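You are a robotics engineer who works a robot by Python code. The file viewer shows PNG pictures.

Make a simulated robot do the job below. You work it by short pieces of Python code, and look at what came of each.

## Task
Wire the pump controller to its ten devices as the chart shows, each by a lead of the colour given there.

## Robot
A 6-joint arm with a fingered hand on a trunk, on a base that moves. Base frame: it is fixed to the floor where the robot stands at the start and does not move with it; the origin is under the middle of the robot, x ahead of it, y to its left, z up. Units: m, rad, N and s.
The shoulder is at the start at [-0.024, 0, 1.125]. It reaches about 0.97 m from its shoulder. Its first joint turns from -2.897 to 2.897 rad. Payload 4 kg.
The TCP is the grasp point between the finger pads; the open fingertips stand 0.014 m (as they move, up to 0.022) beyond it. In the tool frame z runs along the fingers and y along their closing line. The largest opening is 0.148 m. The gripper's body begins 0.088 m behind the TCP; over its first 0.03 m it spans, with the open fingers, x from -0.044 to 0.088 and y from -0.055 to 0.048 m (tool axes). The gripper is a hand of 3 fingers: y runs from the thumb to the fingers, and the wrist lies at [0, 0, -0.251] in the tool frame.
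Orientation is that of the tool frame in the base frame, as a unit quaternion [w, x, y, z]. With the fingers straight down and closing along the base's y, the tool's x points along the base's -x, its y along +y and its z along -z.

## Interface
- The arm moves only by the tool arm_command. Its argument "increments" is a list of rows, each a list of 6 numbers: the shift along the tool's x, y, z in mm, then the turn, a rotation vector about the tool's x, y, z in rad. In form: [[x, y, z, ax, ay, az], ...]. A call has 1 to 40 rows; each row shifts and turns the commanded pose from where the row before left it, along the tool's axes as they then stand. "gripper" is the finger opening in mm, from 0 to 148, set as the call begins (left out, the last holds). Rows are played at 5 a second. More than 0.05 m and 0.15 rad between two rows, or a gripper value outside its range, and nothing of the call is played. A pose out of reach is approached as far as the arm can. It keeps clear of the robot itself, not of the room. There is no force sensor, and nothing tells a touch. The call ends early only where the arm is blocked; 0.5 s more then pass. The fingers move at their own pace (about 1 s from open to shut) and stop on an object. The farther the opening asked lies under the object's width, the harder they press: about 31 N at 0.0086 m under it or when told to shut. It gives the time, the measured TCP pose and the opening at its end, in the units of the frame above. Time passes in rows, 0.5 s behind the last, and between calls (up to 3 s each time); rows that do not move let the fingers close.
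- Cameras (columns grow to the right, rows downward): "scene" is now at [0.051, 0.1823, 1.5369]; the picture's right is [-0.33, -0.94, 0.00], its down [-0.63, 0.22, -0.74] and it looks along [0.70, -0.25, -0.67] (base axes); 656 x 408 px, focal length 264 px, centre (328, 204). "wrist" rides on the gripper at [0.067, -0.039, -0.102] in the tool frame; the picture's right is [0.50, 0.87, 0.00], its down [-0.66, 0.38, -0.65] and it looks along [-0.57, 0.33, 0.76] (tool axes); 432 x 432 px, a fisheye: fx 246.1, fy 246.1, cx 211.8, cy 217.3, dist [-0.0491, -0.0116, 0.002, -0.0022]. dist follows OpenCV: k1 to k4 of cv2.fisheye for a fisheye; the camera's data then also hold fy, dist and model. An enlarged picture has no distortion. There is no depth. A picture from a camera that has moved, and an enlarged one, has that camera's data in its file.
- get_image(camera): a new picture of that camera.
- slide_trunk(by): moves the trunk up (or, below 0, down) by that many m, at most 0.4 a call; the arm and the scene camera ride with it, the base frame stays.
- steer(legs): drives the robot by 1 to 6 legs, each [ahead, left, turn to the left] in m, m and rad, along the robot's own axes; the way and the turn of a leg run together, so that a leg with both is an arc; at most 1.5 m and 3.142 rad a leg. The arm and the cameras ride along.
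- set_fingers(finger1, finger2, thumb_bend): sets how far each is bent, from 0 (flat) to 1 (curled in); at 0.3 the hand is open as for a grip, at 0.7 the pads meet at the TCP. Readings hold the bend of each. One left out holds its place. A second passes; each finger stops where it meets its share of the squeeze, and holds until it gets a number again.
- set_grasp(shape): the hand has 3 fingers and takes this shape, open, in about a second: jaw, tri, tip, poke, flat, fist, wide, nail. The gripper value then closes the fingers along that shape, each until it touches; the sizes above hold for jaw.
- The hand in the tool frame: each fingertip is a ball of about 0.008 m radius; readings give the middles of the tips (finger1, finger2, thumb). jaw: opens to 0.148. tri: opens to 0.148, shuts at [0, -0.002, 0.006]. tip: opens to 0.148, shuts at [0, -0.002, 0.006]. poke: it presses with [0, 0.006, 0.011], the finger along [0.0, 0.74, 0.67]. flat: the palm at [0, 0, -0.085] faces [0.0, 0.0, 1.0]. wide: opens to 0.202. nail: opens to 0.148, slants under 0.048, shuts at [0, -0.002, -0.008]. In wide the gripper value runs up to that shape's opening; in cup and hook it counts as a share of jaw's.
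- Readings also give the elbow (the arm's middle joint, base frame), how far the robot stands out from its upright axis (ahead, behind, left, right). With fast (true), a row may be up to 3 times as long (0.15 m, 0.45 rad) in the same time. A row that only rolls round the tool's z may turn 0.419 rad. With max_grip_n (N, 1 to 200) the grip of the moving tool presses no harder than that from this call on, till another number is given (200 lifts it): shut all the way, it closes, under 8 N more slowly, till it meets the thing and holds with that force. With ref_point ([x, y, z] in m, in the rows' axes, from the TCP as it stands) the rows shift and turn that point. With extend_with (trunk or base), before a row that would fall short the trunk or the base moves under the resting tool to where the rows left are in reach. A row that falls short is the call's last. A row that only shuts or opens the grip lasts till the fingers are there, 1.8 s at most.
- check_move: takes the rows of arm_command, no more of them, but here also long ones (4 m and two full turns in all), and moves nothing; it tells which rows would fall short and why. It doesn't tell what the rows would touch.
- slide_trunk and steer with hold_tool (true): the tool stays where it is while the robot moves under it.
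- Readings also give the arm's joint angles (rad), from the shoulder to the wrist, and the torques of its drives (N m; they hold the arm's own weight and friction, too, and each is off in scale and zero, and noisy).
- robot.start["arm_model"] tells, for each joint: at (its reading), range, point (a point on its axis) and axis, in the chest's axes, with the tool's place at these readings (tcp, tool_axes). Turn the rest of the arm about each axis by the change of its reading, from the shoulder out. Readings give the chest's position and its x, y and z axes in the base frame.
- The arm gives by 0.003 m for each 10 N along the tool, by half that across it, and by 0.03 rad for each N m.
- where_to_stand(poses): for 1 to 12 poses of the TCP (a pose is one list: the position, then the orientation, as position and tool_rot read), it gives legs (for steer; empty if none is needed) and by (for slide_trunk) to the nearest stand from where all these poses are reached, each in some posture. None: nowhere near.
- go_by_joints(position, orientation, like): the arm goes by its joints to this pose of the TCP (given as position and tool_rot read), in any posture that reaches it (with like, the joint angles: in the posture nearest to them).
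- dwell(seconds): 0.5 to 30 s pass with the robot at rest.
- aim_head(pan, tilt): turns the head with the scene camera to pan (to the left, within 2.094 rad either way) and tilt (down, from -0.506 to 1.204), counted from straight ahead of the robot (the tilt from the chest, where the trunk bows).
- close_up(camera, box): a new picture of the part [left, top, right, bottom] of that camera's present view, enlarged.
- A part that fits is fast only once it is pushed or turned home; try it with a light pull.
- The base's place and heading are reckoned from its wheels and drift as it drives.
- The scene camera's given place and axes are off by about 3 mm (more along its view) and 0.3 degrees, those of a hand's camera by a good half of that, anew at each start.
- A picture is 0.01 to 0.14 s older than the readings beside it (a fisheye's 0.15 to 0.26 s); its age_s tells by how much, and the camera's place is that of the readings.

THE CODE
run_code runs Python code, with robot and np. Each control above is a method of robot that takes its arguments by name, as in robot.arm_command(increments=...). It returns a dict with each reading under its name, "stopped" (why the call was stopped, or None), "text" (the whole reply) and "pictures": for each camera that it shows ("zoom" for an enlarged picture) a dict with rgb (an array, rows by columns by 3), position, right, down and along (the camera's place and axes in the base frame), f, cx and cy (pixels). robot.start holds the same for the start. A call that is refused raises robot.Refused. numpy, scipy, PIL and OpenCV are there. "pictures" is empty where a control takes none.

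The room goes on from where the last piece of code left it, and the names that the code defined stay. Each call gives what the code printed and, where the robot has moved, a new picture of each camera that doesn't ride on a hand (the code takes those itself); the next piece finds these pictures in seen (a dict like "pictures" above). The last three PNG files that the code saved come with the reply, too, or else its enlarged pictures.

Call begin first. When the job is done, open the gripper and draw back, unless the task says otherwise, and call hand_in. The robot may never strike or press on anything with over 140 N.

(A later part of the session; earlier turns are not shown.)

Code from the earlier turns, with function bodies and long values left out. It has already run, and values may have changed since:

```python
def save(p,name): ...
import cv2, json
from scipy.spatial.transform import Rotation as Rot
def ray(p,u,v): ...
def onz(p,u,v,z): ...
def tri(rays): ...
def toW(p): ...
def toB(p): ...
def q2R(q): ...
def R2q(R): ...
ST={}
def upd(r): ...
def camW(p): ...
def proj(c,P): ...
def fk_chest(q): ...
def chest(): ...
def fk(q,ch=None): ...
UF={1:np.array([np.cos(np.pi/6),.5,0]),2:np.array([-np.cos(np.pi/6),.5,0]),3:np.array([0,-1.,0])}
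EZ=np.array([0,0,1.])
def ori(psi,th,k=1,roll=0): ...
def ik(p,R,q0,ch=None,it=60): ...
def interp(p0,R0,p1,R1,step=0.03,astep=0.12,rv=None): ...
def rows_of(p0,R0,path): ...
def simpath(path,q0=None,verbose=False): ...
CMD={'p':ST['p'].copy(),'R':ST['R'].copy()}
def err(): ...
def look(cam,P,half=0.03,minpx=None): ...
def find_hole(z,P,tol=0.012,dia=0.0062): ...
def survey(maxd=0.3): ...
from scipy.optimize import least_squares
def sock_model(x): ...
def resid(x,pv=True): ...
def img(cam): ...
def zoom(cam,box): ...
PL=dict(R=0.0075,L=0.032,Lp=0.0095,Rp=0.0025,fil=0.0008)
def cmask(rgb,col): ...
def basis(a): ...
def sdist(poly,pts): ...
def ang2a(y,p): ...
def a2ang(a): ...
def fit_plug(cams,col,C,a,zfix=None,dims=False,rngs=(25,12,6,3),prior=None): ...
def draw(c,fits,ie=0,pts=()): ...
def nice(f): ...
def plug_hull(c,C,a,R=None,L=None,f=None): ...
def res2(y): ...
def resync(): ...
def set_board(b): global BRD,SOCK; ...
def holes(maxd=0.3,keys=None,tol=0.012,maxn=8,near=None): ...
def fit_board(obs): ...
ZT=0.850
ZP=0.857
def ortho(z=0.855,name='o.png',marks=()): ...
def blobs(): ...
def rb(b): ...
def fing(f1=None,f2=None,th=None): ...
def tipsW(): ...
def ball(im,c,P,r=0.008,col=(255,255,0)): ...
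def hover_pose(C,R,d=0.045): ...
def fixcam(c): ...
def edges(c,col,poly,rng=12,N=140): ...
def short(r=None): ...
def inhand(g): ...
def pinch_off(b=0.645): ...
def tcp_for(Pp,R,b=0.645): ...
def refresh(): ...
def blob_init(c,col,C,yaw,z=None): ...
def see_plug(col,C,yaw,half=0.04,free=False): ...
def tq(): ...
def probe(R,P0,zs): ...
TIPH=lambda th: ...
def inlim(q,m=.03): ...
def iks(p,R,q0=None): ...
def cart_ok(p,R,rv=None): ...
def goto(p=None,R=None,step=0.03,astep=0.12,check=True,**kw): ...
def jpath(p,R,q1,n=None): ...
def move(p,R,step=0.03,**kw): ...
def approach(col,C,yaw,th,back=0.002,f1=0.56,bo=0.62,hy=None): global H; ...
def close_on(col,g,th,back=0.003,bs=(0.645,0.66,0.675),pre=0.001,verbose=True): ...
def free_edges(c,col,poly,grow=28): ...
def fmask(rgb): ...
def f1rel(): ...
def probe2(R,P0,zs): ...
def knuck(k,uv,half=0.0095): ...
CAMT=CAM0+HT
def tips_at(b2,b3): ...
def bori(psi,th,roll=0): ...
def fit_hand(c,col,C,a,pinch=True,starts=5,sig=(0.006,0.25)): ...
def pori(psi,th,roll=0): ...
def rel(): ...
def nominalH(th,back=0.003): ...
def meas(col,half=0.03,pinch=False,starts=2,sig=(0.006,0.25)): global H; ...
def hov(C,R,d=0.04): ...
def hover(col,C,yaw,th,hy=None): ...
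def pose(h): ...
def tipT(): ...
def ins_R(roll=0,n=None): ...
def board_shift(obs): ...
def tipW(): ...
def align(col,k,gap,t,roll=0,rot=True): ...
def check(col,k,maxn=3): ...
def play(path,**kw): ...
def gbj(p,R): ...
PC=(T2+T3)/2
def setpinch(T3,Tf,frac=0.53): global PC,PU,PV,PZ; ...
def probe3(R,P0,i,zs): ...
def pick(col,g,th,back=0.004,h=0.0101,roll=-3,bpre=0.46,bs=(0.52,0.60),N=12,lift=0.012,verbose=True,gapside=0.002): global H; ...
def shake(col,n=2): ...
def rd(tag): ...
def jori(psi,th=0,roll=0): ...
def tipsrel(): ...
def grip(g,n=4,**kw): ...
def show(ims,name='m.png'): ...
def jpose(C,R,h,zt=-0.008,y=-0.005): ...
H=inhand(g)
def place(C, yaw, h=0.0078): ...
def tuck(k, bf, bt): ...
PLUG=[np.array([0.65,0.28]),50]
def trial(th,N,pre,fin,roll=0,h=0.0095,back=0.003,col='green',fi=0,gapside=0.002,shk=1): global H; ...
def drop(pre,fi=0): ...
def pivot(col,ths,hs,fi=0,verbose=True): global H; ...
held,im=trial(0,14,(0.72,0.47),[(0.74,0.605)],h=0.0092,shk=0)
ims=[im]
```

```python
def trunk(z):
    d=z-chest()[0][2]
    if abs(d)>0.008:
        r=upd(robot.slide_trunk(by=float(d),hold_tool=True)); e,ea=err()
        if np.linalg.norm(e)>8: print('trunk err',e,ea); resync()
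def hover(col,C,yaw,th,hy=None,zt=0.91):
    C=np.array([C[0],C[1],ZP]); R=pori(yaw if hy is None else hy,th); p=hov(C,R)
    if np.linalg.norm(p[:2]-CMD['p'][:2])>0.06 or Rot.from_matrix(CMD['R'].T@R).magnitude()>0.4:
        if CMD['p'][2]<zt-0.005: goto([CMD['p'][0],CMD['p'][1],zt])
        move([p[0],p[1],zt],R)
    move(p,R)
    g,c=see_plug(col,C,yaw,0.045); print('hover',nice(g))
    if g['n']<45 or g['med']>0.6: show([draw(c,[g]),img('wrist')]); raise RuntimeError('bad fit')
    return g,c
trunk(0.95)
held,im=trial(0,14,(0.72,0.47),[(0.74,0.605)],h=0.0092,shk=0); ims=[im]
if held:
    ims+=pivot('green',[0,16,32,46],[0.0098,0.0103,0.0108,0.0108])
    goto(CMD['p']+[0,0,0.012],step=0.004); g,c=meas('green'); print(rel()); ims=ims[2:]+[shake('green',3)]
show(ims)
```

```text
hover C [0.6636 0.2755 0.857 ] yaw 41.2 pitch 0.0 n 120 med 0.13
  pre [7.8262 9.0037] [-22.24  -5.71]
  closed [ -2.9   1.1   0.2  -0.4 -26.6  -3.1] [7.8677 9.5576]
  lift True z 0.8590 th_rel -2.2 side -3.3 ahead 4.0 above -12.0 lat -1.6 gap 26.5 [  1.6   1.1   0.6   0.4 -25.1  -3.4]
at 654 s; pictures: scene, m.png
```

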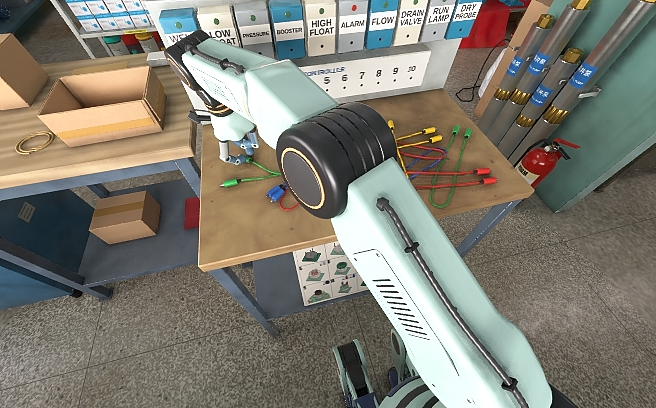

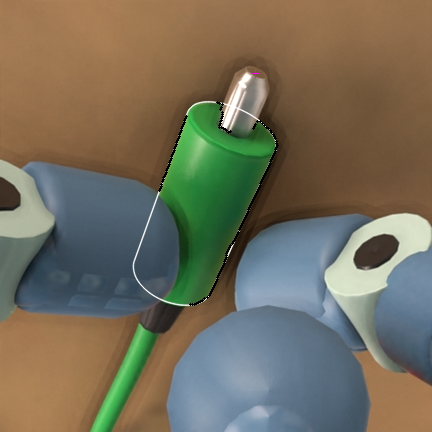

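```python
def trial(th,N,pre,mid,fin,roll=0,h=0.0105,h2=0.0086,back=0.003,col='green',fi=0,gapside=0.001,shk=1,lift=0.012):
    global H
    def ff(b):
        f=[None,None]; f[fi]=b[0]; fing(f[0],f[1],b[1])
    ff(pre); goto(max_grip_n=N)
    g,c=hover(col,PLUG[0],PLUG[1],th)
    R=pori(g['yaw'],th,roll); a=g['a']; lat=np.array([-a[1],a[0],0]); Pp=g['C']-a*back-lat*gapside; base=CMD['p']-ST['p']; base[2]=0.0003
    pose=lambda h: np.array([Pp[0],Pp[1],ZT+h])-R@PC+base
    st=lambda s:print('  '+s,np.round(np.array(ST['r']['fingertips'])[[fi,2]].ravel()*1000,1),np.round((tipsW()[[fi,2],2]-ZT)*1000,1),tq()[[1,3]])
    goto(pose(0.03),R); goto(pose(h+0.001),R,step=0.007); ff(mid); goto(pose(h2),R,check=False); refresh(); st('mid')
    ff(fin); upd(robot.dwell(seconds=0.5)); st('closed')
    goto(CMD['p']+[0,0,lift],step=0.004)
    F=np.array(ST['r']['fingertips']); H=nominalH(th,back); H=(H[0]+(F[fi]+F[2])/2-PC,H[1]); g3,c=meas(col)
    print('  lift',g3['ok'],'z %.4f'%g3['C'][2],rel(),np.round(F[[fi,2]].ravel()*1000,1)); im=draw(c,[g3])
    held=g3['ok'] and g3['C'][2]>ZP+lift*0.5
    if not held and g3['ok']: PLUG[0]=g3['C'][:2]; PLUG[1]=g3['yaw']
    if held and shk: im=shake(col,shk)
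    return held,im
goto(CMD['p']+[0,0,0.02]); PLUG=[np.array([0.665,0.274]),43]
held,im=trial(0,25,(0.735,0.47),(0.735,0.535),(0.745,0.61),shk=0); ims=[im]
if held:
    ims+=pivot('green',[0,16,32,46],[0.0098,0.0103,0.0108,0.0108])
    goto(CMD['p']+[0,0,0.012],step=0.004); g,c=meas('green'); print(rel()); ims=ims[2:]+[shake('green',3)]
show(ims)
```

```text
hover C [0.6663 0.274  0.857 ] yaw 54.2 pitch 0.0 n 30 med 1.32
Traceback (most recent call last):
  File "code70", line 21, in <module>
    held,im=trial(0,25,(0.735,0.47),(0.735,0.535),(0.745,0.61),shk=0); ims=[im]
            ~~~~~^^^^^^^^^^^^^^^^^^^^^^^^^^^^^^^^^^^^^^^^^^^^^^^^^^^^
  File "code70", line 7, in trial
    g,c=hover(col,PLUG[0],PLUG[1],th)
        ~~~~~^^^^^^^^^^^^^^^^^^^^^^^^
  File "code69", line 14, in hover
    if g['n']<45 or g['med']>0.6: show([draw(c,[g]),img('wrist')]); raise RuntimeError('bad fit')
                                                                    ^^^^^^^^^^^^^^^^^^^^^^^^^^^^^
RuntimeError: bad fit
at 657 s; pictures: scene, m.png
```

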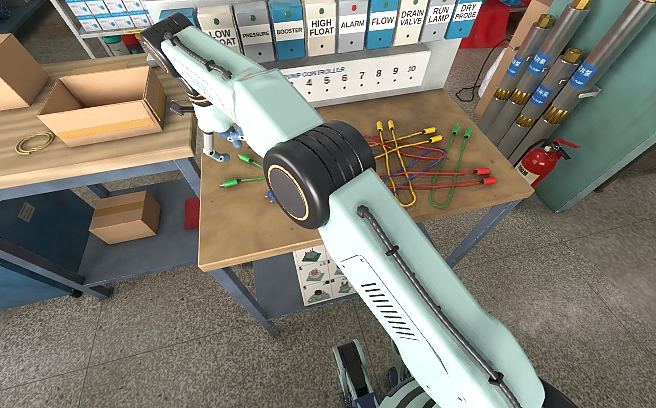

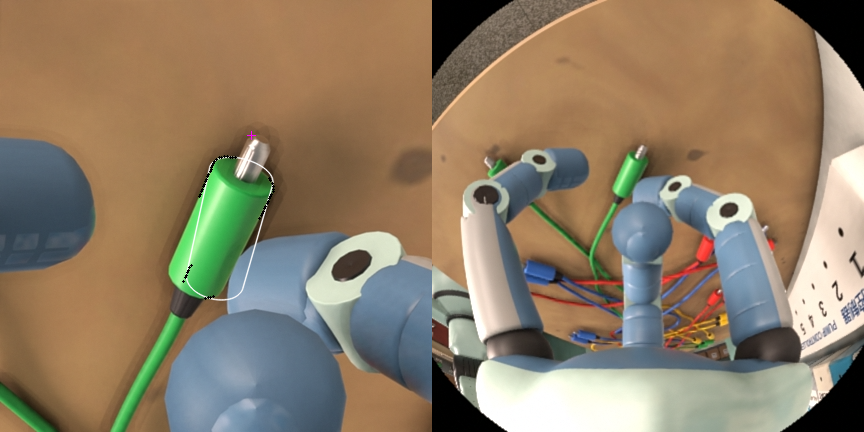

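```python
def cmask(rgb,col):
    h=cv2.cvtColor(cv2.GaussianBlur(rgb,(0,0),0.7),cv2.COLOR_RGB2HSV); H=h[...,0].astype(int)*2;S=h[...,1]/255.;V=h[...,2]
    if col=='red': m=((H<14)|(H>340))&(((S>.42)&(V>60))|((S>.25)&(V>200)))
    if col=='yellow': m=(H>37)&(H<64)&(((S>.58)&(V>75))|((S>.33)&(V>215)&(H>42)))
    if col=='green': m=(H>90)&(H<160)&(((S>.42)&(V>40))|((S>.27)&(V>120)))
    if col=='blue': m=(H>214)&(H<240)&(((S>.50)&(V>55))|((S>.33)&(V>190)&(H>216)))
    return m.astype(np.uint8)
def fit_table(c,col,C,yaw,starts=(0,-12,12),z=None):
    z=ZP if z is None else z
    C=np.array([C[0],C[1],z]); E=free_edges(c,col,plug_hull(c,C,ang2a(np.radians(yaw),0)),30); best=None
    if len(E)<8: return dict(C=C,a=ang2a(np.radians(yaw),0),yaw=yaw,pitch=0,R=PL['R'],L=PL['L'],n=0,med=9,E=[E],ok=False)
    def res(x): return np.r_[sdist(plug_hull(c,x[:3],ang2a(x[3],x[4])),E),(x[:2]-C[:2])/0.01,(x[2]-z)/0.0004,(x[3]-np.radians(yaw))/0.5,x[4]/0.012]
    for dy in starts:
        x=np.r_[C,np.radians(yaw+dy),0]
        for fs in (8,2.5,0.7):
            s=least_squares(res,x,loss='cauchy',f_scale=fs,x_scale=[1e-3]*3+[.05]*2,max_nfev=25); x=s.x
        if best is None or s.cost<best.cost: best=s
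    x=best.x; rr=np.abs(best.fun[:len(E)]); n=int((rr<1.2).sum())
    return dict(C=x[:3].copy(),a=ang2a(x[3],x[4]),yaw=np.degrees(x[3]),pitch=np.degrees(x[4]),R=PL['R'],L=PL['L'],n=n,med=float(np.median(rr)),E=[E],ok=n>45 and n>0.5*len(E))
def see_plug(col,C,yaw,half=0.04,free=False):
    refresh(); c=look('wrist',C,half); C1,y1=blob_init(c,col,np.array(C),yaw)
    return fit_table(c,col,C1,y1),c
def hov(C,R,d=0.04):
    q=PC+np.array([0.008,-0.004,0.008]); v=R@(CAMT-q); v/=np.linalg.norm(v); return C+v*d-R@q
held,im=trial(0,25,(0.735,0.47),(0.735,0.535),(0.745,0.61),shk=0); ims=[im]
if held:
    ims+=pivot('green',[0,16,32,46],[0.0098,0.0103,0.0108,0.0108])
    goto(CMD['p']+[0,0,0.012],step=0.004); g,c=meas('green'); print(rel()); ims=ims[2:]+[shake('green',3)]
show(ims)
```

```text
hover C [0.6656 0.2713 0.8581] yaw 44.4 pitch 2.2 n 139 med 0.11
  mid [  1.5   1.1   0.7  -0.6 -25.3  -3.4] [10.3  9.6] [-23.27  -6.3 ]
  closed [ -1.2   4.3   0.9   0.3 -18.3   0.4] [11.1  7.6] [-22.08  -5.8 ]
  lift True z 0.8662 th_rel 3.0 side 31.7 ahead 5.2 above -4.4 lat 4.0 gap 23.4 [ -6.5   1.2  -4.8  -0.6 -20.7   1. ]
  piv 0 True pitch -1.8 th_rel 2.1 side 30.4 ahead 4.7 above -4.3 lat 4.1 gap 24.3 [ 7.9 16. ] [-20.56  -4.98]
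  piv 16 False pitch 1.7 th_rel 6.8 side 31.5 ahead -6.8 above 0.1 lat -5.1 gap 23.8 [ 7.7 10.3] [-20.64  -6.45]
  piv 32 False pitch 85.6 th_rel 25.2 side 28.9 ahead -11.3 above -3.6 lat -5.3 gap 26.9 [10.4 17.2] [-17.9  -5.5]
  piv 46 False pitch 97.3 th_rel 39.9 side 24.7 ahead -10.8 above -7.0 lat -4.7 gap 26.3 [10.3 22.6] [-15.65  -4.48]
Traceback (most recent call last):
  File "code71", line 29, in <module>
    goto(CMD['p']+[0,0,0.012],step=0.004); g,c=meas('green'); print(rel()); ims=ims[2:]+[shake('green',3)]
    ~~~~^^^^^^^^^^^^^^^^^^^^^^^^^^^^^^^^^
  File "code37", line 30, in goto
    if qs is None: raise RuntimeError('path not ok')
                   ^^^^^^^^^^^^^^^^^^^^^^^^^^^^^^^^^
RuntimeError: path not ok
at 674 s; pictures: scene, 1124_zoom.png, 1128_zoom.png, 1132_zoom.png
```

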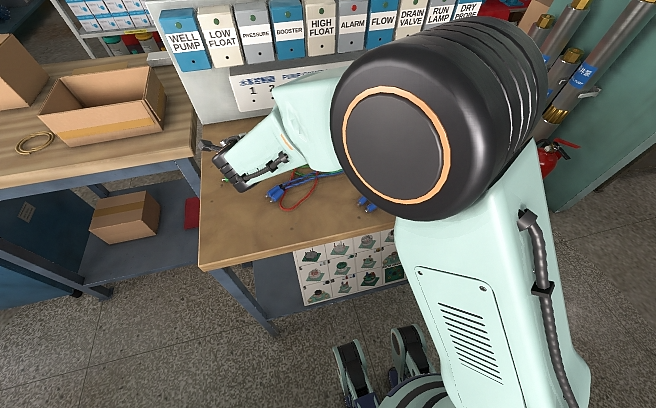

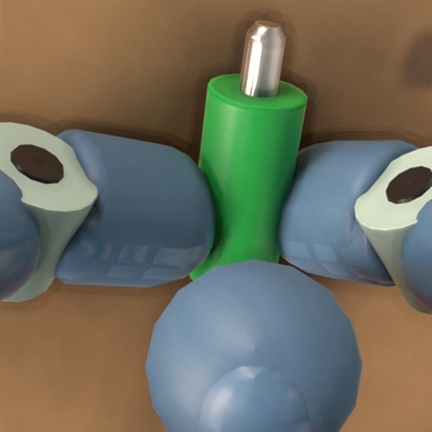

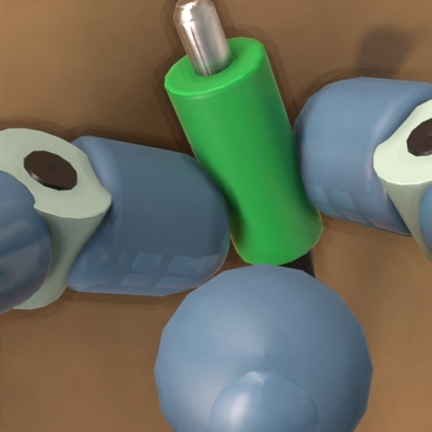

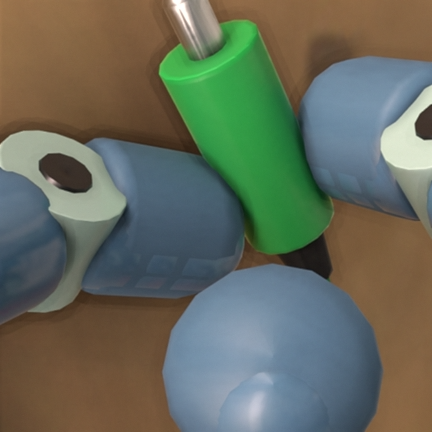

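```python
print(ST['q'], ST['r']['fingertips'])
fing(0.66,None,0.47); play(interp(CMD['p'],CMD['R'],CMD['p']+[0,0,0.05],CMD['R'],0.01))
fing(0.55,0.55,0.45); upd(robot.dwell(seconds=1)); upd(robot.set_grasp(shape='jaw')); grip(60,5,max_grip_n=200)
gbj([0.64,0.2,0.96],ori(0,10))
def F1(i=0): upd(robot.dwell(seconds=0.6)); return np.round(np.array(ST['r']['fingertips'])[i]*1000,1)
# finger 1 closes down onto the bare table: hand tilted 45 deg with finger 1 lowest is not possible, so tuck the others and lean forward
fing(0.6,1.0,1.0); upd(robot.dwell(seconds=2)); print(ST['r']['bend'],ST['r']['fingertips'])
show([refresh()])
```

```text
[-0.555  0.386  0.     1.787 -1.74   0.487  2.995] [[0.0185, 0.0009, 0.0087], [0.0178, -0.0109, -0.0455], [-0.0001, -0.0145, -0.0018]]
gbj (array([ 0.0459, -0.3013, -0.3   ]), array([-0.0928, -0.097 ,  0.0543])) [-0.393  0.414  0.     1.126 -0.159  1.237  1.466]
[0.6, 0.89, 1.0] [[0.0227, 0.0135, 0.0054], [0.0131, -0.0065, -0.026], [-0.0001, 0.0295, -0.0431]]
at 688 s; pictures: scene, m.png
```

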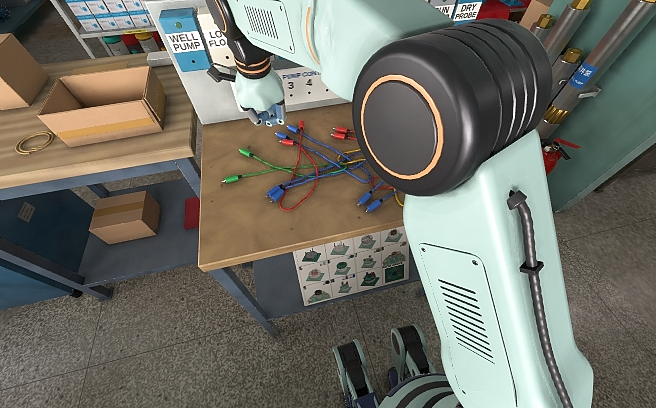

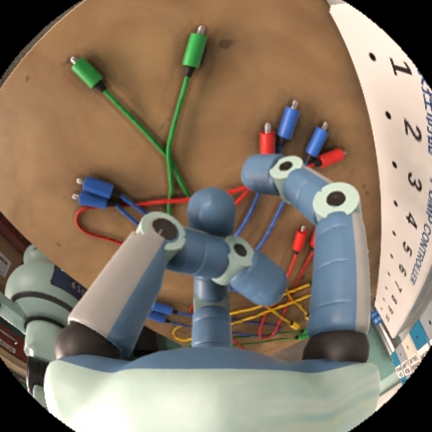

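```python
fing(0.6,0.55,1.0); upd(robot.dwell(seconds=1)); print(ST['r']['fingertips'])
fing(0.6,1.0,0.85); upd(robot.dwell(seconds=2)); print(ST['r']['fingertips'])
R=ori(0,25); T1=UF[1]*rb(.6)+[0,0,.006]; P0=np.array([0.73,0.335,ZT])
def at(h): goto(P0+[0,0,h]-R@T1,R,step=0.01)
def dF(b=0.6):
    F=F1(); d=F-(UF[1]*rb(b)+[0,0,.006])*1000; return 'rad %.1f lat %.1f z %.1f'%(d@UF[1],d@np.cross(EZ,UF[1]),d[2])
move(P0+[0,0,0.04]-R@T1,R); print(dF(),tq()[[1,3]])
for h in [0.012,0.009,0.006,0.003]:
    at(h); s=dF(); t_=tq()[[1,3]]; e=err()[0][2]; at(0.025); print('A',h,s,t_,round(e,1),'| after',dF())
for h in [0.008,0.004]:
    at(h); fing(None,1.0); s=dF(); t_=tq()[[1,3]]; at(0.025); print('B',h,s,t_,'| after',dF()); fing(0.6)
for b in [0.62,0.64,0.68]:
    at(0.011); fing(b); s=dF(b); t_=tq()[[1,3]]; at(0.035); print('C',b,s,t_,'| after',dF(b)); fing(0.6)
```

```text
[[0.0227, 0.0135, 0.0054], [-0.0307, 0.0183, 0.0071], [-0.0001, 0.0281, -0.0381]]
[[0.0227, 0.0135, 0.0054], [0.001, 0.0001, -0.0059], [0.0001, 0.0178, -0.0198]]
rad 0.0 lat 0.3 z -0.6 [-25.22  -7.54]
A 0.012 rad 0.0 lat 0.3 z -0.6 [-25.21  -7.71] -2.7 | after rad 0.0 lat 0.3 z -0.6
A 0.009 rad 0.0 lat 0.3 z -0.6 [-24.9   -7.61] 0.4 | after rad 0.0 lat 0.3 z -0.6
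A 0.006 rad 0.0 lat 0.3 z -0.6 [-22.28  -5.41] 2.2 | after rad 0.0 lat 0.3 z -0.6
A 0.003 rad -0.0 lat 0.3 z -0.3 [-16.93  -3.34] 4.7 | after rad 1.1 lat 0.5 z -0.1
B 0.008 rad 1.1 lat 0.5 z -0.1 [-25.29  -7.61] | after rad 1.1 lat 0.5 z -0.1
B 0.004 rad -0.0 lat 0.3 z 1.8 [-19.46  -3.85] | after rad 0.0 lat -0.5 z 0.3
C 0.62 rad 0.2 lat -0.4 z 0.7 [-25.02  -7.71] | after rad 0.2 lat -0.4 z 0.7
C 0.64 rad -0.8 lat 0.5 z -0.2 [-24.04  -7.21] | after rad 0.5 lat 0.9 z -0.8
C 0.68 rad 1.3 lat -0.3 z 2.3 [-18.34  -3.28] | after rad -4.1 lat 1.4 z 1.4
at 737 s; pictures: scene
```

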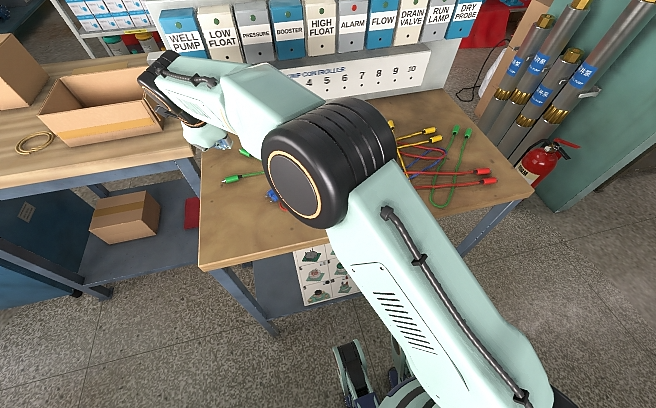

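```python
goto(CMD['p']+[-0.04,-0.02,0.04]); fing(0.55,0.55,0.85); upd(robot.dwell(seconds=1.5)); fing(0.6,0.6,1.0); upd(robot.dwell(seconds=1))
PV=np.array([-1.,0,0]); PU=np.array([0,1.,0]); PZ=EZ.copy(); PC=np.array([0,0.5*rb(.66),0.006]); PI=(0,1)
def hov(C,R,d=0.04):
    q=PC+QOFF; v=R@(CAMT-q); v/=np.linalg.norm(v); return C+v*d-R@q
QOFF=np.array([0.003,-0.012,0.006])
def Ft(): return np.round(np.array(ST['r']['fingertips'])[list(PI)].ravel()*1000,1)
def trialB(col,th,bs,off=0.0022,back=0.005,pre=0.62,shk=1,air=()):
    global H
    fing(pre,pre); g,c=hover(col,PLUG[0],PLUG[1],th)
    R=pori(g['yaw'],th); a=ang2a(np.radians(g['yaw']),0); Pp=np.r_[g['C'][:2],ZP]-a*back; base=CMD['p']-ST['p']; base[2]=0.0003
    goto(Pp+[0,0,0.027]-R@PC+base,R); goto(Pp+[0,0,0.006]-R@PC+base,R,step=0.008); refresh()
    c=look('wrist',g['C'],0.03); g2=fit_hand(c,col,g['C'],a,False,1); print('  down',nice(g2))
    goto(CMD['p']+(g2['C']-a*back+[0,0,off]-R@PC-ST['p']),R,check=False); t0=tq()
    for b in bs:
        fing(b,b); print('  ',b,Ft(),tq()[[1,3]])
    goto(CMD['p']+[0,0,0.012],step=0.004)
    H=nominalH(th,back); g3,c=meas(col); print('  lift',g3['ok'],'z %.4f'%g3['C'][2],rel(),Ft(),tq()[[1,3]]); im=draw(c,[g3])
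    held=g3['ok'] and g3['C'][2]>ZP+0.006
    if g3['ok']: PLUG[0]=g3['C'][:2]; PLUG[1]=g3['yaw']
    if held and shk: im=shake(col,shk)
    return held,im
def shake(col,n=2):
    p0=CMD['p'].copy(); R=CMD['R']
    for i in range(n):
        play([(p0+d,R) for d in np.array([[0,0,.02],[.02,0,.02],[-.02,0,.02],[0,.015,.01],[0,-.02,.01],[0,0,0.02],[0,0,0]])]); g,c=meas(col,starts=1); print('  shake',g['ok'],rel(),Ft())
    return draw(c,[g])
def nominalH(th,back=0.003):
    t=np.radians(th); return PC+(PU*np.cos(t)+PZ*np.sin(t))*back-(PU*np.sin(t)-PZ*np.cos(t))*0.0025,PU*np.cos(t)+PZ*np.sin(t)
PLUG=[np.array([0.678,0.268]),25]
held,im=trialB('green',12,[0.65,0.662,0.672],shk=2); show([im])
```

```text
hover C [0.6838 0.2718 0.8534] yaw 45.0 pitch -0.0 n 129 med 0.04
  down C [0.686  0.2716 0.8561] yaw 45.2 pitch 0.2 n 179 med 0.05
   0.65 [ 18.9   9.6   5.9 -10.8  10.2   4.9] [-23.63  -7.26]
   0.662 [17.9 10.7  6.2 -9.2  8.4  3.6] [-23.91  -7.35]
   0.672 [ 12.1  15.1   7.2 -11.1   2.8   3.4] [-23.12  -6.79]
  lift False z 0.8679 th_rel 12.0 side 0.0 ahead 6.0 above -2.6 lat 0.1 gap 23.6 [ 11.9   6.9   5.9 -11.7   6.7   5.4] [-24.03  -7.64]
at 755 s; pictures: scene, m.png
```

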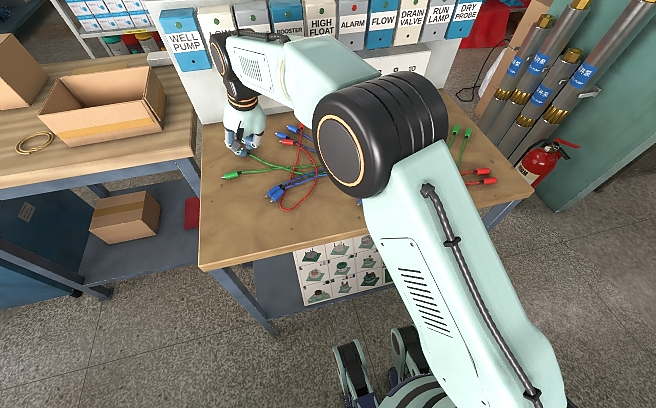

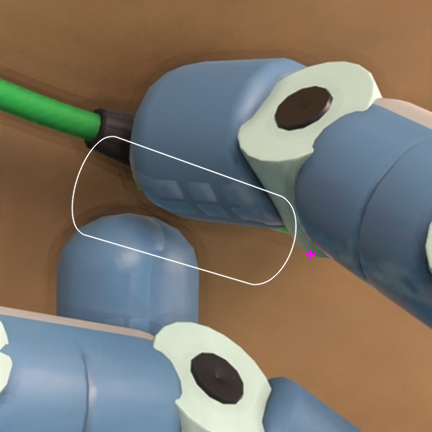

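```python
goto(CMD['p']+[-0.02,0,0.05]); fing(0.55,0.55,0.5); upd(robot.dwell(seconds=2)); fing(0.70,0.70,0.54); upd(robot.dwell(seconds=1)); print(ST['r']['fingertips'])
def setframe(beta,pc):
    global PV,PU,PZ,PC
    b=np.radians(beta); PU=np.array([np.cos(b),np.sin(b),0]); PV=np.array([-np.sin(b),np.cos(b),0]); PZ=EZ.copy(); PC=np.array(pc,float)
PI=(2,1); QOFF=np.array([0.008,-0.006,0.008])
def Fall(): return np.round(np.array(ST['r']['fingertips']).ravel()*1000,1)
def enc():
    C,a=H; F=np.array(ST['r']['fingertips']); d=F-C; up=np.cross(PV,a); up/=np.linalg.norm(up); up*=np.sign(-up[2]); v=np.cross(a,up); v*=np.sign(v@PV)
    return 'th_rel %.1f beta %.1f '%(np.degrees(np.arcsin(a[2])),np.degrees(np.arctan2(a[1],a[0])))+' '.join('%s(%.1f %.1f %.1f)'%(n,e@a*1e3,e@v*1e3,e@up*1e3) for n,e in zip(['f1','f2','th'],d))
def shake(col,n=2):
    p0=CMD['p'].copy(); R=CMD['R']
    for i in range(n):
        play([(p0+d,R) for d in np.array([[0,0,.02],[.02,0,.02],[-.02,0,.02],[0,.015,.01],[0,-.02,.01],[0,0,0.02],[0,0,0]])]); g,c=meas(col,starts=1); print('  shake',g['ok'],enc())
    return draw(c,[g])
def trialV(col,th,N,fin,off=0.002,back=0.003,pre=(0.70,0.70,0.54),shk=2,roll=0,gapside=0.0012):
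    global H
    fing(*pre); goto(max_grip_n=N); g,c=hover(col,PLUG[0],PLUG[1],th)
    R=pori(g['yaw'],th,roll); a=ang2a(np.radians(g['yaw']),0); lat=np.array([-a[1],a[0],0]); Pp=np.r_[g['C'][:2],ZP]-a*back-lat*0.002; base=CMD['p']-ST['p']; base[2]=0.0003
    goto(Pp+[0,0,0.027]-R@PC+base,R); goto(Pp+[0,0,0.0065]-R@PC+base,R,step=0.008); refresh()
    c=look('wrist',g['C'],0.03); g2=fit_hand(c,col,g['C'],a,False,1); print('  down',nice(g2),tq()[[1,3]])
    goto(CMD['p']+(g2['C']-a*back-lat*gapside+[0,0,off]-R@PC-ST['p']),R,check=False)
    for b in fin:
        fing(*b); print('  ',b,Fall(),tq()[[1,3]])
    goto(CMD['p']+[0,0,0.012],step=0.004)
    H=nominalH(th,back); g3,c=meas(col); print('  lift',g3['ok'],'z %.4f'%g3['C'][2],enc(),tq()[[1,3]]); im=draw(c,[g3])
    held=g3['ok'] and g3['C'][2]>ZP+0.006
    if g3['ok']: PLUG[0]=g3['C'][:2]; PLUG[1]=g3['yaw']
    if held and shk: im=shake(col,shk)
    return held,im
def putdown(pre=(0.70,0.70,0.54)):
    C=ST['p']+ST['R']@H[0]
    if C[2]>ZP+0.003: goto(CMD['p']-[0,0,min(0.0115,C[2]-ZP)],step=0.004)
    fing(*pre); goto(CMD['p']+[0,0,0.025])
PLUG=[np.array([0.684,0.278]),50]
setframe(0,[0,-0.0095,0.006]); held,im1=trialV('green',0,10,[(None,None,0.60),(None,None,0.66)],off=0.0017); putdown()
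setframe(12,[-0.003,-0.0095,0.006]); held,im2=trialV('green',33,10,[(None,None,0.60),(None,None,0.66)],off=0.003,back=0.005)
show([im1,im2])
```

```text
[[0.008, 0.0039, 0.0062], [-0.0078, 0.0041, 0.0067], [0.0001, -0.0373, 0.0058]]
Traceback (most recent call last):
  File "code75", line 36, in <module>
    setframe(0,[0,-0.0095,0.006]); held,im1=trialV('green',0,10,[(None,None,0.60),(None,None,0.66)],off=0.0017); putdown()
                                            ~~~~~~^^^^^^^^^^^^^^^^^^^^^^^^^^^^^^^^^^^^^^^^^^^^^^^^^^^^^^^^^^^^^
  File "code75", line 18, in trialV
    fing(*pre); goto(max_grip_n=N); g,c=hover(col,PLUG[0],PLUG[1],th)
                                        ~~~~~^^^^^^^^^^^^^^^^^^^^^^^^
  File "code69", line 11, in hover
    move([p[0],p[1],zt],R)
    ~~~~^^^^^^^^^^^^^^^^^^
  File "code37", line 56, in move
    if not sols: raise RuntimeError('no IK %s'%p)
                 ^^^^^^^^^^^^^^^^^^^^^^^^^^^^^^^^
RuntimeError: no IK [0.6968 0.2803 0.91  ]
at 762 s; pictures: scene
```

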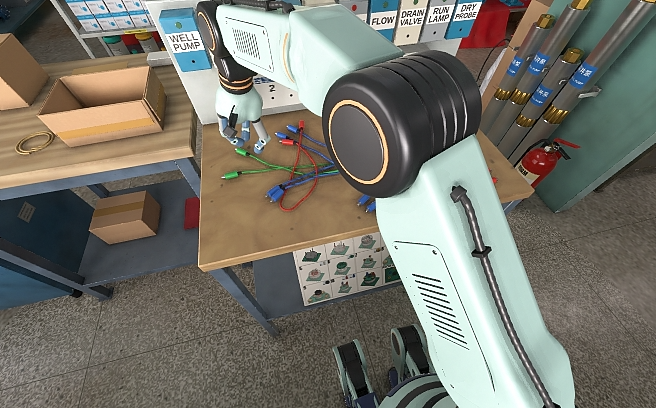

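```python
PRE=(0.705,0.705,0.54)
setframe(10,[-0.003,-0.0098,0.006]); held,im2=trialV('green',33,10,[(None,None,0.60),(None,None,0.66)],off=0.003,back=0.005,pre=PRE)
show([im2,refresh()])
```

```text
hover C [0.6913 0.2817 0.8555] yaw 47.4 pitch 0.0 n 141 med 0.10
  down C [0.6918 0.2809 0.8551] yaw 47.7 pitch 0.9 n 204 med 0.10 [-22.68  -7.15]
   (None, None, 0.6) [  8.    3.9   6.2  -7.8   4.1   6.7   0.4 -35.4   6.7] [-17.51  -5.52]
   (None, None, 0.66) [  8.    3.9   6.2  -7.8   4.1   6.7  -0.7 -34.3   9.2] [-15.91  -5.07]
  lift True z 0.8586 th_rel 32.1 beta 9.8 f1(6.0 12.7 19.3) f2(-6.9 15.6 10.7) th(-4.7 -20.8 9.0) [-22.86  -7.46]
at 772 s; pictures: scene, m.png
```

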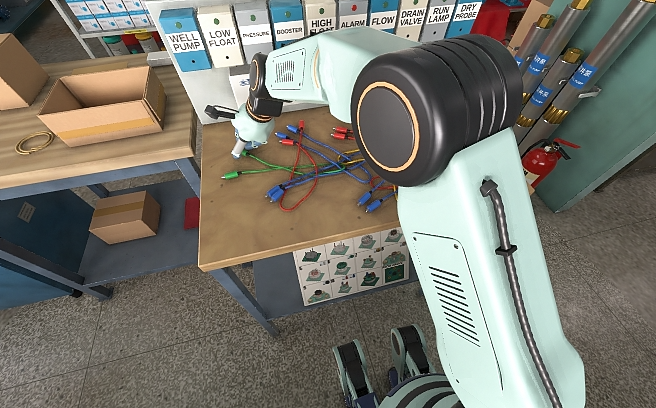

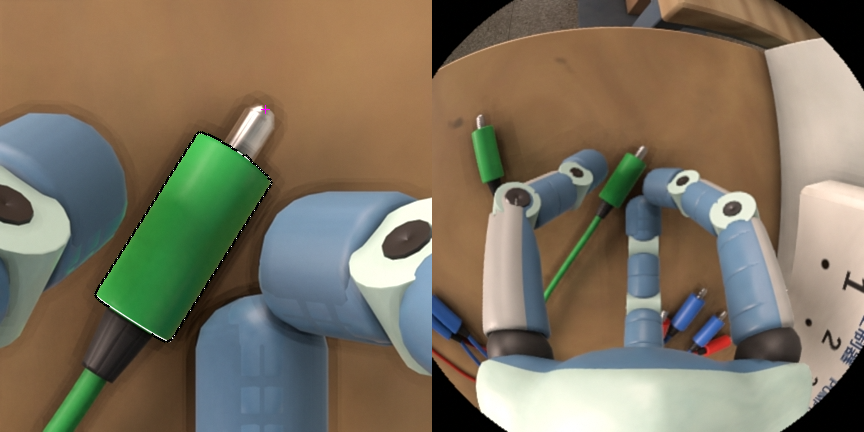

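```python
goto(CMD['p']+[-0.02,0,0.04]); trunk(1.06); print(ST['q'])
PLUG=[np.array([0.692,0.281]),48]
setframe(0,[0,-0.0095,0.006]); held,im1=trialV('green',0,12,[(None,None,0.60),(None,None,0.66)],off=0.0024,pre=PRE,back=0.003)
show([im1,refresh()])
```

```text
[-0.314  0.564  0.     1.48   0.515  0.475  0.456]
Traceback (most recent call last):
  File "code77", line 4, in <module>
    setframe(0,[0,-0.0095,0.006]); held,im1=trialV('green',0,12,[(None,None,0.60),(None,None,0.66)],off=0.0024,pre=PRE,back=0.003)
                                            ~~~~~~^^^^^^^^^^^^^^^^^^^^^^^^^^^^^^^^^^^^^^^^^^^^^^^^^^^^^^^^^^^^^^^^^^^^^^^^^^^^^^^^
  File "code75", line 18, in trialV
    fing(*pre); goto(max_grip_n=N); g,c=hover(col,PLUG[0],PLUG[1],th)
                                        ~~~~~^^^^^^^^^^^^^^^^^^^^^^^^
  File "code69", line 11, in hover
    move([p[0],p[1],zt],R)
    ~~~~^^^^^^^^^^^^^^^^^^
  File "code37", line 56, in move
    if not sols: raise RuntimeError('no IK %s'%p)
                 ^^^^^^^^^^^^^^^^^^^^^^^^^^^^^^^^
RuntimeError: no IK [0.7049 0.2829 0.91  ]
at 776 s; pictures: scene
```

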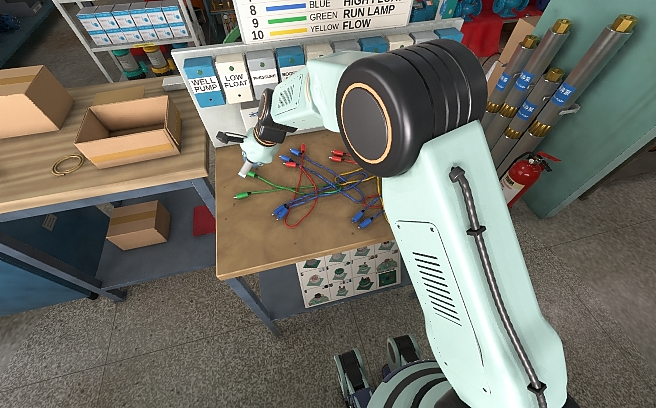

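```python
s=img('scene'); P=onz(s,240,196,ZP); print(P)
PLUG=[P[:2],88]
held,im1=trialV('green',0,12,[(None,None,0.60),(None,None,0.66)],off=0.0024,pre=PRE,back=0.002)
show([im1,refresh()])
```

```text
[0.613  0.3185 0.857 ]
hover C [0.6143 0.3124 0.8547] yaw 95.9 pitch 0.3 n 141 med 0.07
  down C [0.6146 0.3121 0.8552] yaw 96.0 pitch 0.2 n 204 med 0.05 [-26.3   -6.91]
   (None, None, 0.6) [  7.    4.6   6.4  -7.6   4.1   5.4  -0.1 -26.8   6.2] [-23.31  -5.27]
   (None, None, 0.66) [  7.    7.4   5.5  -6.8   7.3   6.   -0.2 -17.2   7.3] [-23.21  -6.17]
  lift True z 0.8659 th_rel -1.1 beta 1.0 f1(5.8 12.3 4.3) f2(-8.5 10.9 4.1) th(-1.8 -12.1 2.7) [-25.73  -7.49]
  shake True th_rel -1.7 beta 1.0 f1(5.9 12.3 4.5) f2(-8.4 10.9 4.5) th(-1.8 -12.2 3.0)
  shake True th_rel -2.1 beta 1.2 f1(5.9 12.3 4.5) f2(-8.4 10.9 4.5) th(-1.9 -12.1 3.0)
at 790 s; pictures: scene, m.png
```

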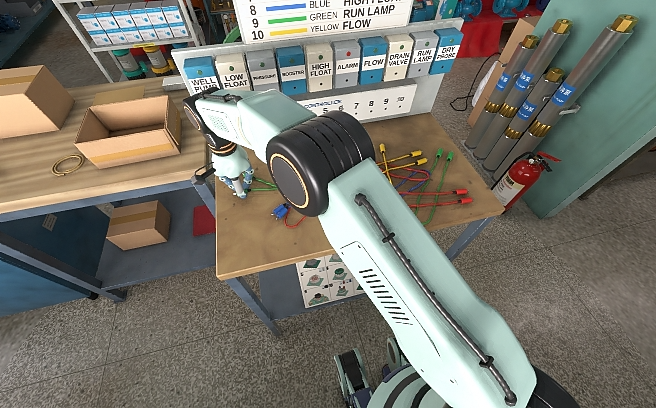

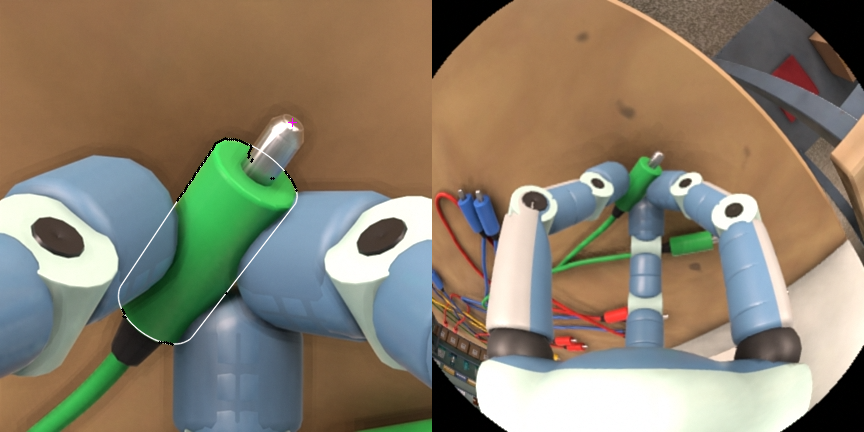

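```python
def pivotV(col,ths,hs,low=1):
    global H
    a=ST['R']@H[1]; psi=np.arctan2(a[1],a[0]); ax=np.array([np.sin(psi),-np.cos(psi),0])
    F=np.array(ST['r']['fingertips']); pc=F[low].copy(); P=CMD['p']+CMD['R']@pc; R0=CMD['R'].copy(); ims=[]; last=0
    for th,h in zip(ths,hs):
        R=Rot.from_rotvec(ax*np.radians(th)).as_matrix()@R0; P[2]=ZT+h
        goto(P-R@pc,R,step=0.004,astep=0.06)
        H=(H[0],Rot.from_rotvec(-PV*np.radians(th-last)*0.5).as_matrix()@H[1]); last=th
        g,c=meas(col,starts=3); print('  piv',th,g['ok'],'pitch %.1f'%g['pitch'],enc(),np.round((tipsW()[:,2]-ZT)*1000,1),tq()[[1,3]]); ims.append(draw(c,[g]))
    return ims
ims=pivotV('green',[0,15,30,44],[0.0095,0.0098,0.010,0.010])
goto(CMD['p']+[0,0,0.012],step=0.004); g,c=meas('green'); print(enc()); show(ims[1:]+[shake('green',2)])
```

```text
piv 0 True pitch 0.5 th_rel -0.4 beta 1.4 f1(5.7 12.3 4.4) f2(-8.6 11.0 4.0) th(-2.3 -11.5 4.2) [11.3 10.7 11. ] [-24.99  -6.32]
  piv 15 True pitch 11.3 th_rel 3.4 beta 2.0 f1(4.9 10.7 4.1) f2(-8.7 11.1 3.4) th(-2.6 -11.4 4.1) [14.4 11.1 12.9] [-23.79  -6.4 ]
  piv 30 True pitch 19.2 th_rel 10.8 beta 3.2 f1(4.7 10.9 5.3) f2(-8.7 11.5 3.0) th(-3.2 -11.1 4.5) [18.  11.3 14.6] [-23.04  -6.25]
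  piv 44 True pitch 26.8 th_rel 17.0 beta 2.8 f1(4.1 11.1 6.5) f2(-9.0 11.6 2.7) th(-3.5 -11.0 4.9) [21.1 11.9 16.4] [-21.98  -5.95]
th_rel 15.0 beta 2.7 f1(4.5 11.0 7.1) f2(-9.2 12.9 2.3) th(-3.1 -11.1 5.8)
  shake True th_rel 14.4 beta 2.6 f1(4.1 11.5 7.4) f2(-9.2 12.9 2.6) th(-3.0 -11.1 6.0)
  shake True th_rel 13.9 beta 2.5 f1(4.1 11.5 7.2) f2(-9.3 12.8 2.5) th(-3.0 -11.2 5.8)
at 801 s; pictures: scene, m.png
```

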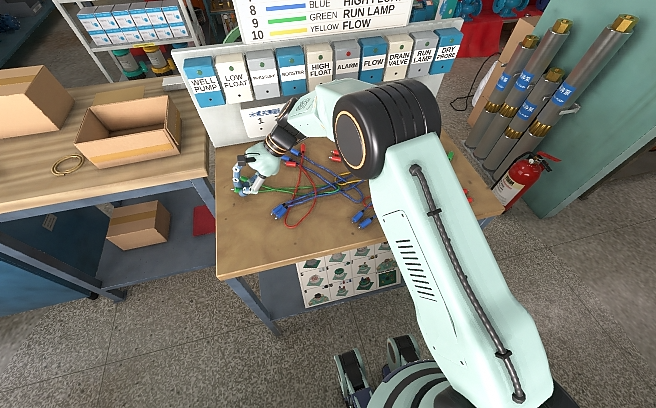

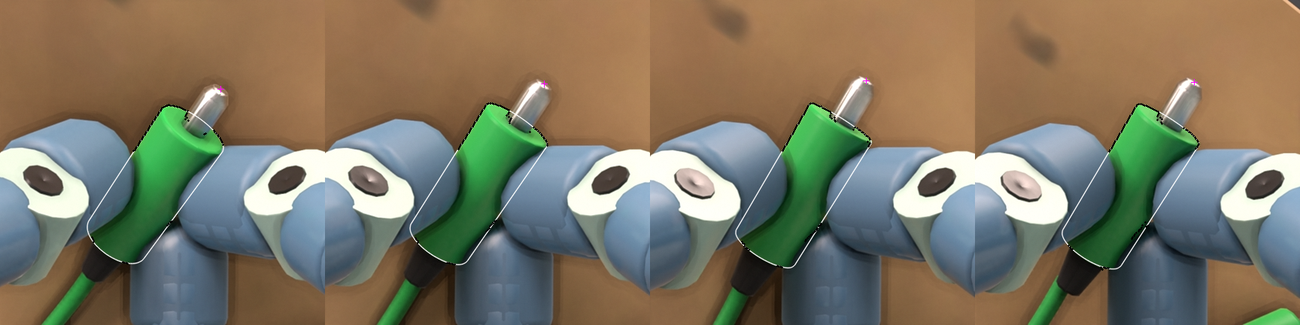

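```python
a=ST['R']@H[1]; psi=np.arctan2(a[1],a[0]); ax=np.array([np.sin(psi),-np.cos(psi),0])
pc=H[0]; P=CMD['p']+CMD['R']@pc; R=Rot.from_rotvec(-ax*np.radians(30)).as_matrix()@CMD['R']; goto(P-R@pc,R); P[2]=ZP+0.001; goto(P-R@pc,R,step=0.005)
PLUG=[P[:2].copy(),np.degrees(psi)]; fing(*PRE); goto(CMD['p']+[0,0,0.025])
def trialV(col,th,N,fin,h=0.0104,back=0.005,pre=(0.705,0.705,0.55),shk=2,roll=0,gapside=0.001,mid=0.605):
    global H
    fing(*pre); goto(max_grip_n=N); g,c=hover(col,PLUG[0],PLUG[1],th)
    R=pori(g['yaw'],th,roll); a=ang2a(np.radians(g['yaw']),0); lat=np.array([-a[1],a[0],0]); Pp=np.r_[g['C'][:2],ZP]-a*back-lat*0.003; base=CMD['p']-ST['p']; base[2]=0.0003
    goto(Pp+[0,0,0.027]-R@PC+base,R); goto(Pp+[0,0,0.008]-R@PC+base,R,step=0.008); refresh()
    c=look('wrist',g['C'],0.03); g2=fit_table(c,col,g['C'],g['yaw'],starts=(0,)); print('  down',nice(g2),tq()[[1,3]])
    o,d=c['position'],g2['C']-c['position']; C=o+d*(ZP-o[2])/d[2]
    tgt=C-a*back-lat*gapside; tgt[2]=ZT+h+0.0015
    goto(CMD['p']+(tgt-R@PC-ST['p']),R,check=False); fing(None,None,mid); refresh(); dz=ZT+h-(ST['p']+ST['R']@PC)[2]; dz=0.5*dz+0.5*-0.0015
    goto(CMD['p']+[0,0,dz],check=False); print('  mid',Fall(),np.round((tipsW()[:,2]-ZT)*1000,1),tq()[[1,3]])
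    for b in fin:
        fing(*b); print('  ',b,Fall(),tq()[[1,3]])
    goto(CMD['p']+[0,0,0.012],step=0.004)
    H=nominalH(th,back); g3,c=meas(col); print('  lift',g3['ok'],'z %.4f'%g3['C'][2],enc(),tq()[[1,3]]); im=draw(c,[g3])
    held=g3['ok'] and g3['C'][2]>ZP+0.005
    if g3['ok']: PLUG[0]=g3['C'][:2]; PLUG[1]=g3['yaw']
    if held and shk: im=shake(col,shk)
    return held,im
setframe(8,[-0.003,-0.0098,0.006]); held,im2=trialV('green',34,14,[(None,None,0.665)],shk=4)
show([im2,refresh()])
```

```text
hover C [0.6151 0.3142 0.8563] yaw 96.7 pitch -0.1 n 138 med 0.07
  down C [0.6143 0.3132 0.8558] yaw 97.0 pitch 1.4 n 208 med 0.15 [-25.13  -6.52]
  mid [  7.1   3.8   5.4  -7.9   3.8   6.   -0.7 -27.1   6.2] [18.   9.2 10.5] [-24.67  -6.52]
   (None, None, 0.665) [  8.4   5.5   6.7  -7.1   7.6   7.5  -0.1 -16.    5.9] [-23.58  -6.48]
  lift True z 0.8581 th_rel 31.9 beta 13.1 f1(5.9 7.6 21.6) f2(-6.5 9.7 13.9) th(-4.8 -12.0 16.2) [-24.49  -6.93]
at 815 s; pictures: scene, m.png
```

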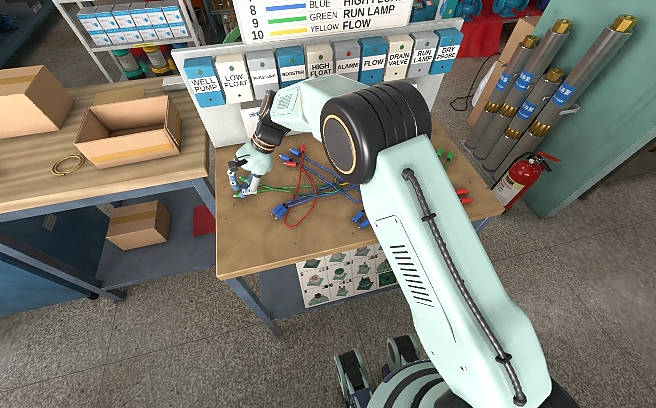

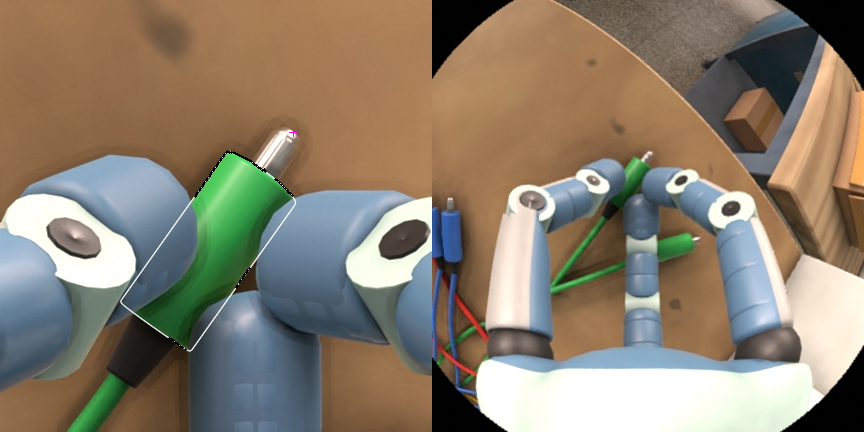

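```python
goto(CMD['p']+[0,-0.01,0.04],max_grip_n=200); fing(0.55,0.55,0.45); tuck(1,0.74,0.46); upd(robot.dwell(seconds=1)); print(Fall())
setpinch([0,-0.027,-0.0033],[-0.001,0.0003,0.0005],0.52); PI=(2,1); QOFF=np.array([0.008,-0.003,0.008])
def enc():
    C,a=H; F=np.array(ST['r']['fingertips']); d=F-C; up=np.cross(PV,a); up/=np.linalg.norm(up); up*=np.sign(-up[2]); v=np.cross(a,up); v*=np.sign(v@PV)
    return 'th_rel %.1f beta %.1f '%(np.degrees(np.arctan2(a@PZ,a@PU)),np.degrees(np.arctan2(a[1],a[0])))+' '.join('%s(%.1f %.1f %.1f)'%(['f1','f2','th'][i],d[i]@a*1e3,d[i]@v*1e3,d[i]@up*1e3) for i in PI)
def pickP(col,th=0,h=0.0088,back=0.004,pre=0.47,mid=0.53,fin=0.595,lift=0.012,gapside=0.0012):
    global H
    fing(None,None,pre); g,c=hover(col,PLUG[0],PLUG[1],th)
    R=pori(g['yaw'],th); a=ang2a(np.radians(g['yaw']),0); lat=np.array([-a[1],a[0],0]); Pp=np.r_[g['C'][:2],ZP]-a*back-lat*0.004; base=CMD['p']-ST['p']; base[2]=0.0003
    goto(Pp+[0,0,0.027]-R@PC+base,R); goto(Pp+[0,0,0.007]-R@PC+base,R,step=0.008); refresh()
    c=look('wrist',g['C'],0.03); g2=fit_table(c,col,g['C'],g['yaw'],starts=(0,)); print('  down',nice(g2),tq()[[1,3]])
    if not g2['ok']: g2=g
    o,d=c['position'],g2['C']-c['position']; C=o+d*(ZP-o[2])/d[2]
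    tgt=C-a*back-lat*gapside; tgt[2]=ZT+h+0.0018
    goto(CMD['p']+(tgt-R@PC-ST['p']),R,check=False); fing(None,None,mid); refresh(); dz=ZT+h-(ST['p']+ST['R']@PC)[2]; dz=0.5*dz+0.5*-0.0018
    goto(CMD['p']+[0,0,dz],check=False); print('  mid',Fall()[3:],np.round((tipsW()[1:,2]-ZT)*1000,1),tq()[[1,3]])
    fing(None,None,fin); print('  fin',Fall()[3:],tq()[[1,3]])
    if lift: goto(CMD['p']+[0,0,lift],step=0.004)
    F=np.array(ST['r']['fingertips']); H=nominalH(th,back); H=(H[0]+(F[1]+F[2])/2-PC,H[1]); g3,c=meas(col); print('  lift',g3['ok'],'z %.4f'%g3['C'][2],enc(),Fall()[3:])
    if g3['ok']: PLUG[0]=g3['C'][:2]; PLUG[1]=g3['yaw']
    return g3['ok'] and g3['C'][2]>ZP+lift*0.45,draw(c,[g3])
def pivotP(col,th0,ths,hs):
    global H
    a=ST['R']@H[1]; psi=np.arctan2(a[1],a[0]); F=np.array(ST['r']['fingertips']); pc=(F[1]+F[2])/2; P=CMD['p']+CMD['R']@pc; ims=[]
    ax=CMD['R']@PV; ax[2]=0; ax/=np.linalg.norm(ax); R0=CMD['R'].copy(); dz=(CMD['p']-ST['p'])[2]*0.5
    for th,h in zip(ths,hs):
        R=Rot.from_rotvec(ax*np.radians(th-th0)).as_matrix()@R0; P[2]=ZT+h+dz
        goto(P-R@pc,R,step=0.004,astep=0.06); refresh()
        aw=ang2a(psi,np.radians(min(th,8))); H=(pc+ST['R'].T@(aw*0.004-[0,0,0.002]),ST['R'].T@aw)
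        g,c=meas(col); print('  piv',th,g['ok'],'pitch %.1f'%g['pitch'],enc(),np.round((tipsW()[1:,2]-ZT)*1000,1),tq()[[1,3]],Fall()[3:]); ims.append(draw(c,[g]))
    return ims
held,im=pickP('green'); ims=[im]
if held:
    shake('green',1); ims+=pivotP('green',0,[0,20,42],[0.0092,0.0098,0.010])[1:]
    goto(CMD['p']+[0,0,0.012],step=0.004); g,c=meas('green'); print(enc()); ims.append(shake('green',3))
show(ims)
```

```text
[-18.3  -9.7 -45.8  -1.6   0.4   0.9   0.2 -43.7   2.8]
hover C [0.6182 0.3139 0.8545] yaw 92.5 pitch 0.2 n 136 med 0.08
  down C [0.6187 0.3153 0.8569] yaw 92.3 pitch -0.2 n 212 med 0.06 [-24.52  -6.99]
  mid [ -1.1   0.6  -0.2   0.1 -25.2  -3.4] [9.8 9.3] [-23.48  -6.32]
  fin [  0.5   8.    2.2  -0.2 -16.   -3.7] [-20.88  -4.72]
  lift True z 0.8668 th_rel 1.7 beta 3.8 th(-4.5 -12.4 5.6) f2(-4.8 10.6 1.7) [ -2.2   5.6   3.2  -0.1 -16.6  -3.8]
  shake True th_rel 3.5 beta 3.8 th(-4.5 -12.3 6.1) f2(-4.7 10.7 2.1)
  piv 0 True pitch -19.8 th_rel 20.4 beta 9.2 th(-8.4 -10.1 1.7) f2(-4.1 12.9 -3.1) [ 8.3 12.9] [-22.23  -5.21] [ -2.2   5.8   4.   -0.1 -16.6  -3.8]
  piv 20 True pitch 12.1 th_rel 7.6 beta 3.5 th(-5.1 -11.8 5.4) f2(-4.7 11.5 -0.1) [ 8.3 13.7] [-22.54  -5.95] [ -2.2   5.7   4.7  -0.1 -16.6  -3.8]
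  piv 42 True pitch 16.8 th_rel 24.9 beta 2.2 th(-6.3 -11.9 5.6) f2(-3.8 11.3 0.2) [ 9.  13.8] [-20.47  -5.12] [ -2.2   5.7   4.7  -0.1 -16.6  -3.8]
th_rel 17.6 beta 2.0 th(-5.4 -12.1 6.5) f2(-4.1 11.2 1.0)
  shake True th_rel 16.9 beta 2.1 th(-5.4 -12.1 6.8) f2(-4.2 11.2 1.3)
  shake True th_rel 16.8 beta 1.9 th(-5.4 -12.1 6.7) f2(-4.2 11.2 1.2)
  shake True th_rel 16.9 beta 1.8 th(-5.4 -12.1 7.0) f2(-4.3 11.2 1.5)
at 844 s; pictures: scene, m.png
```

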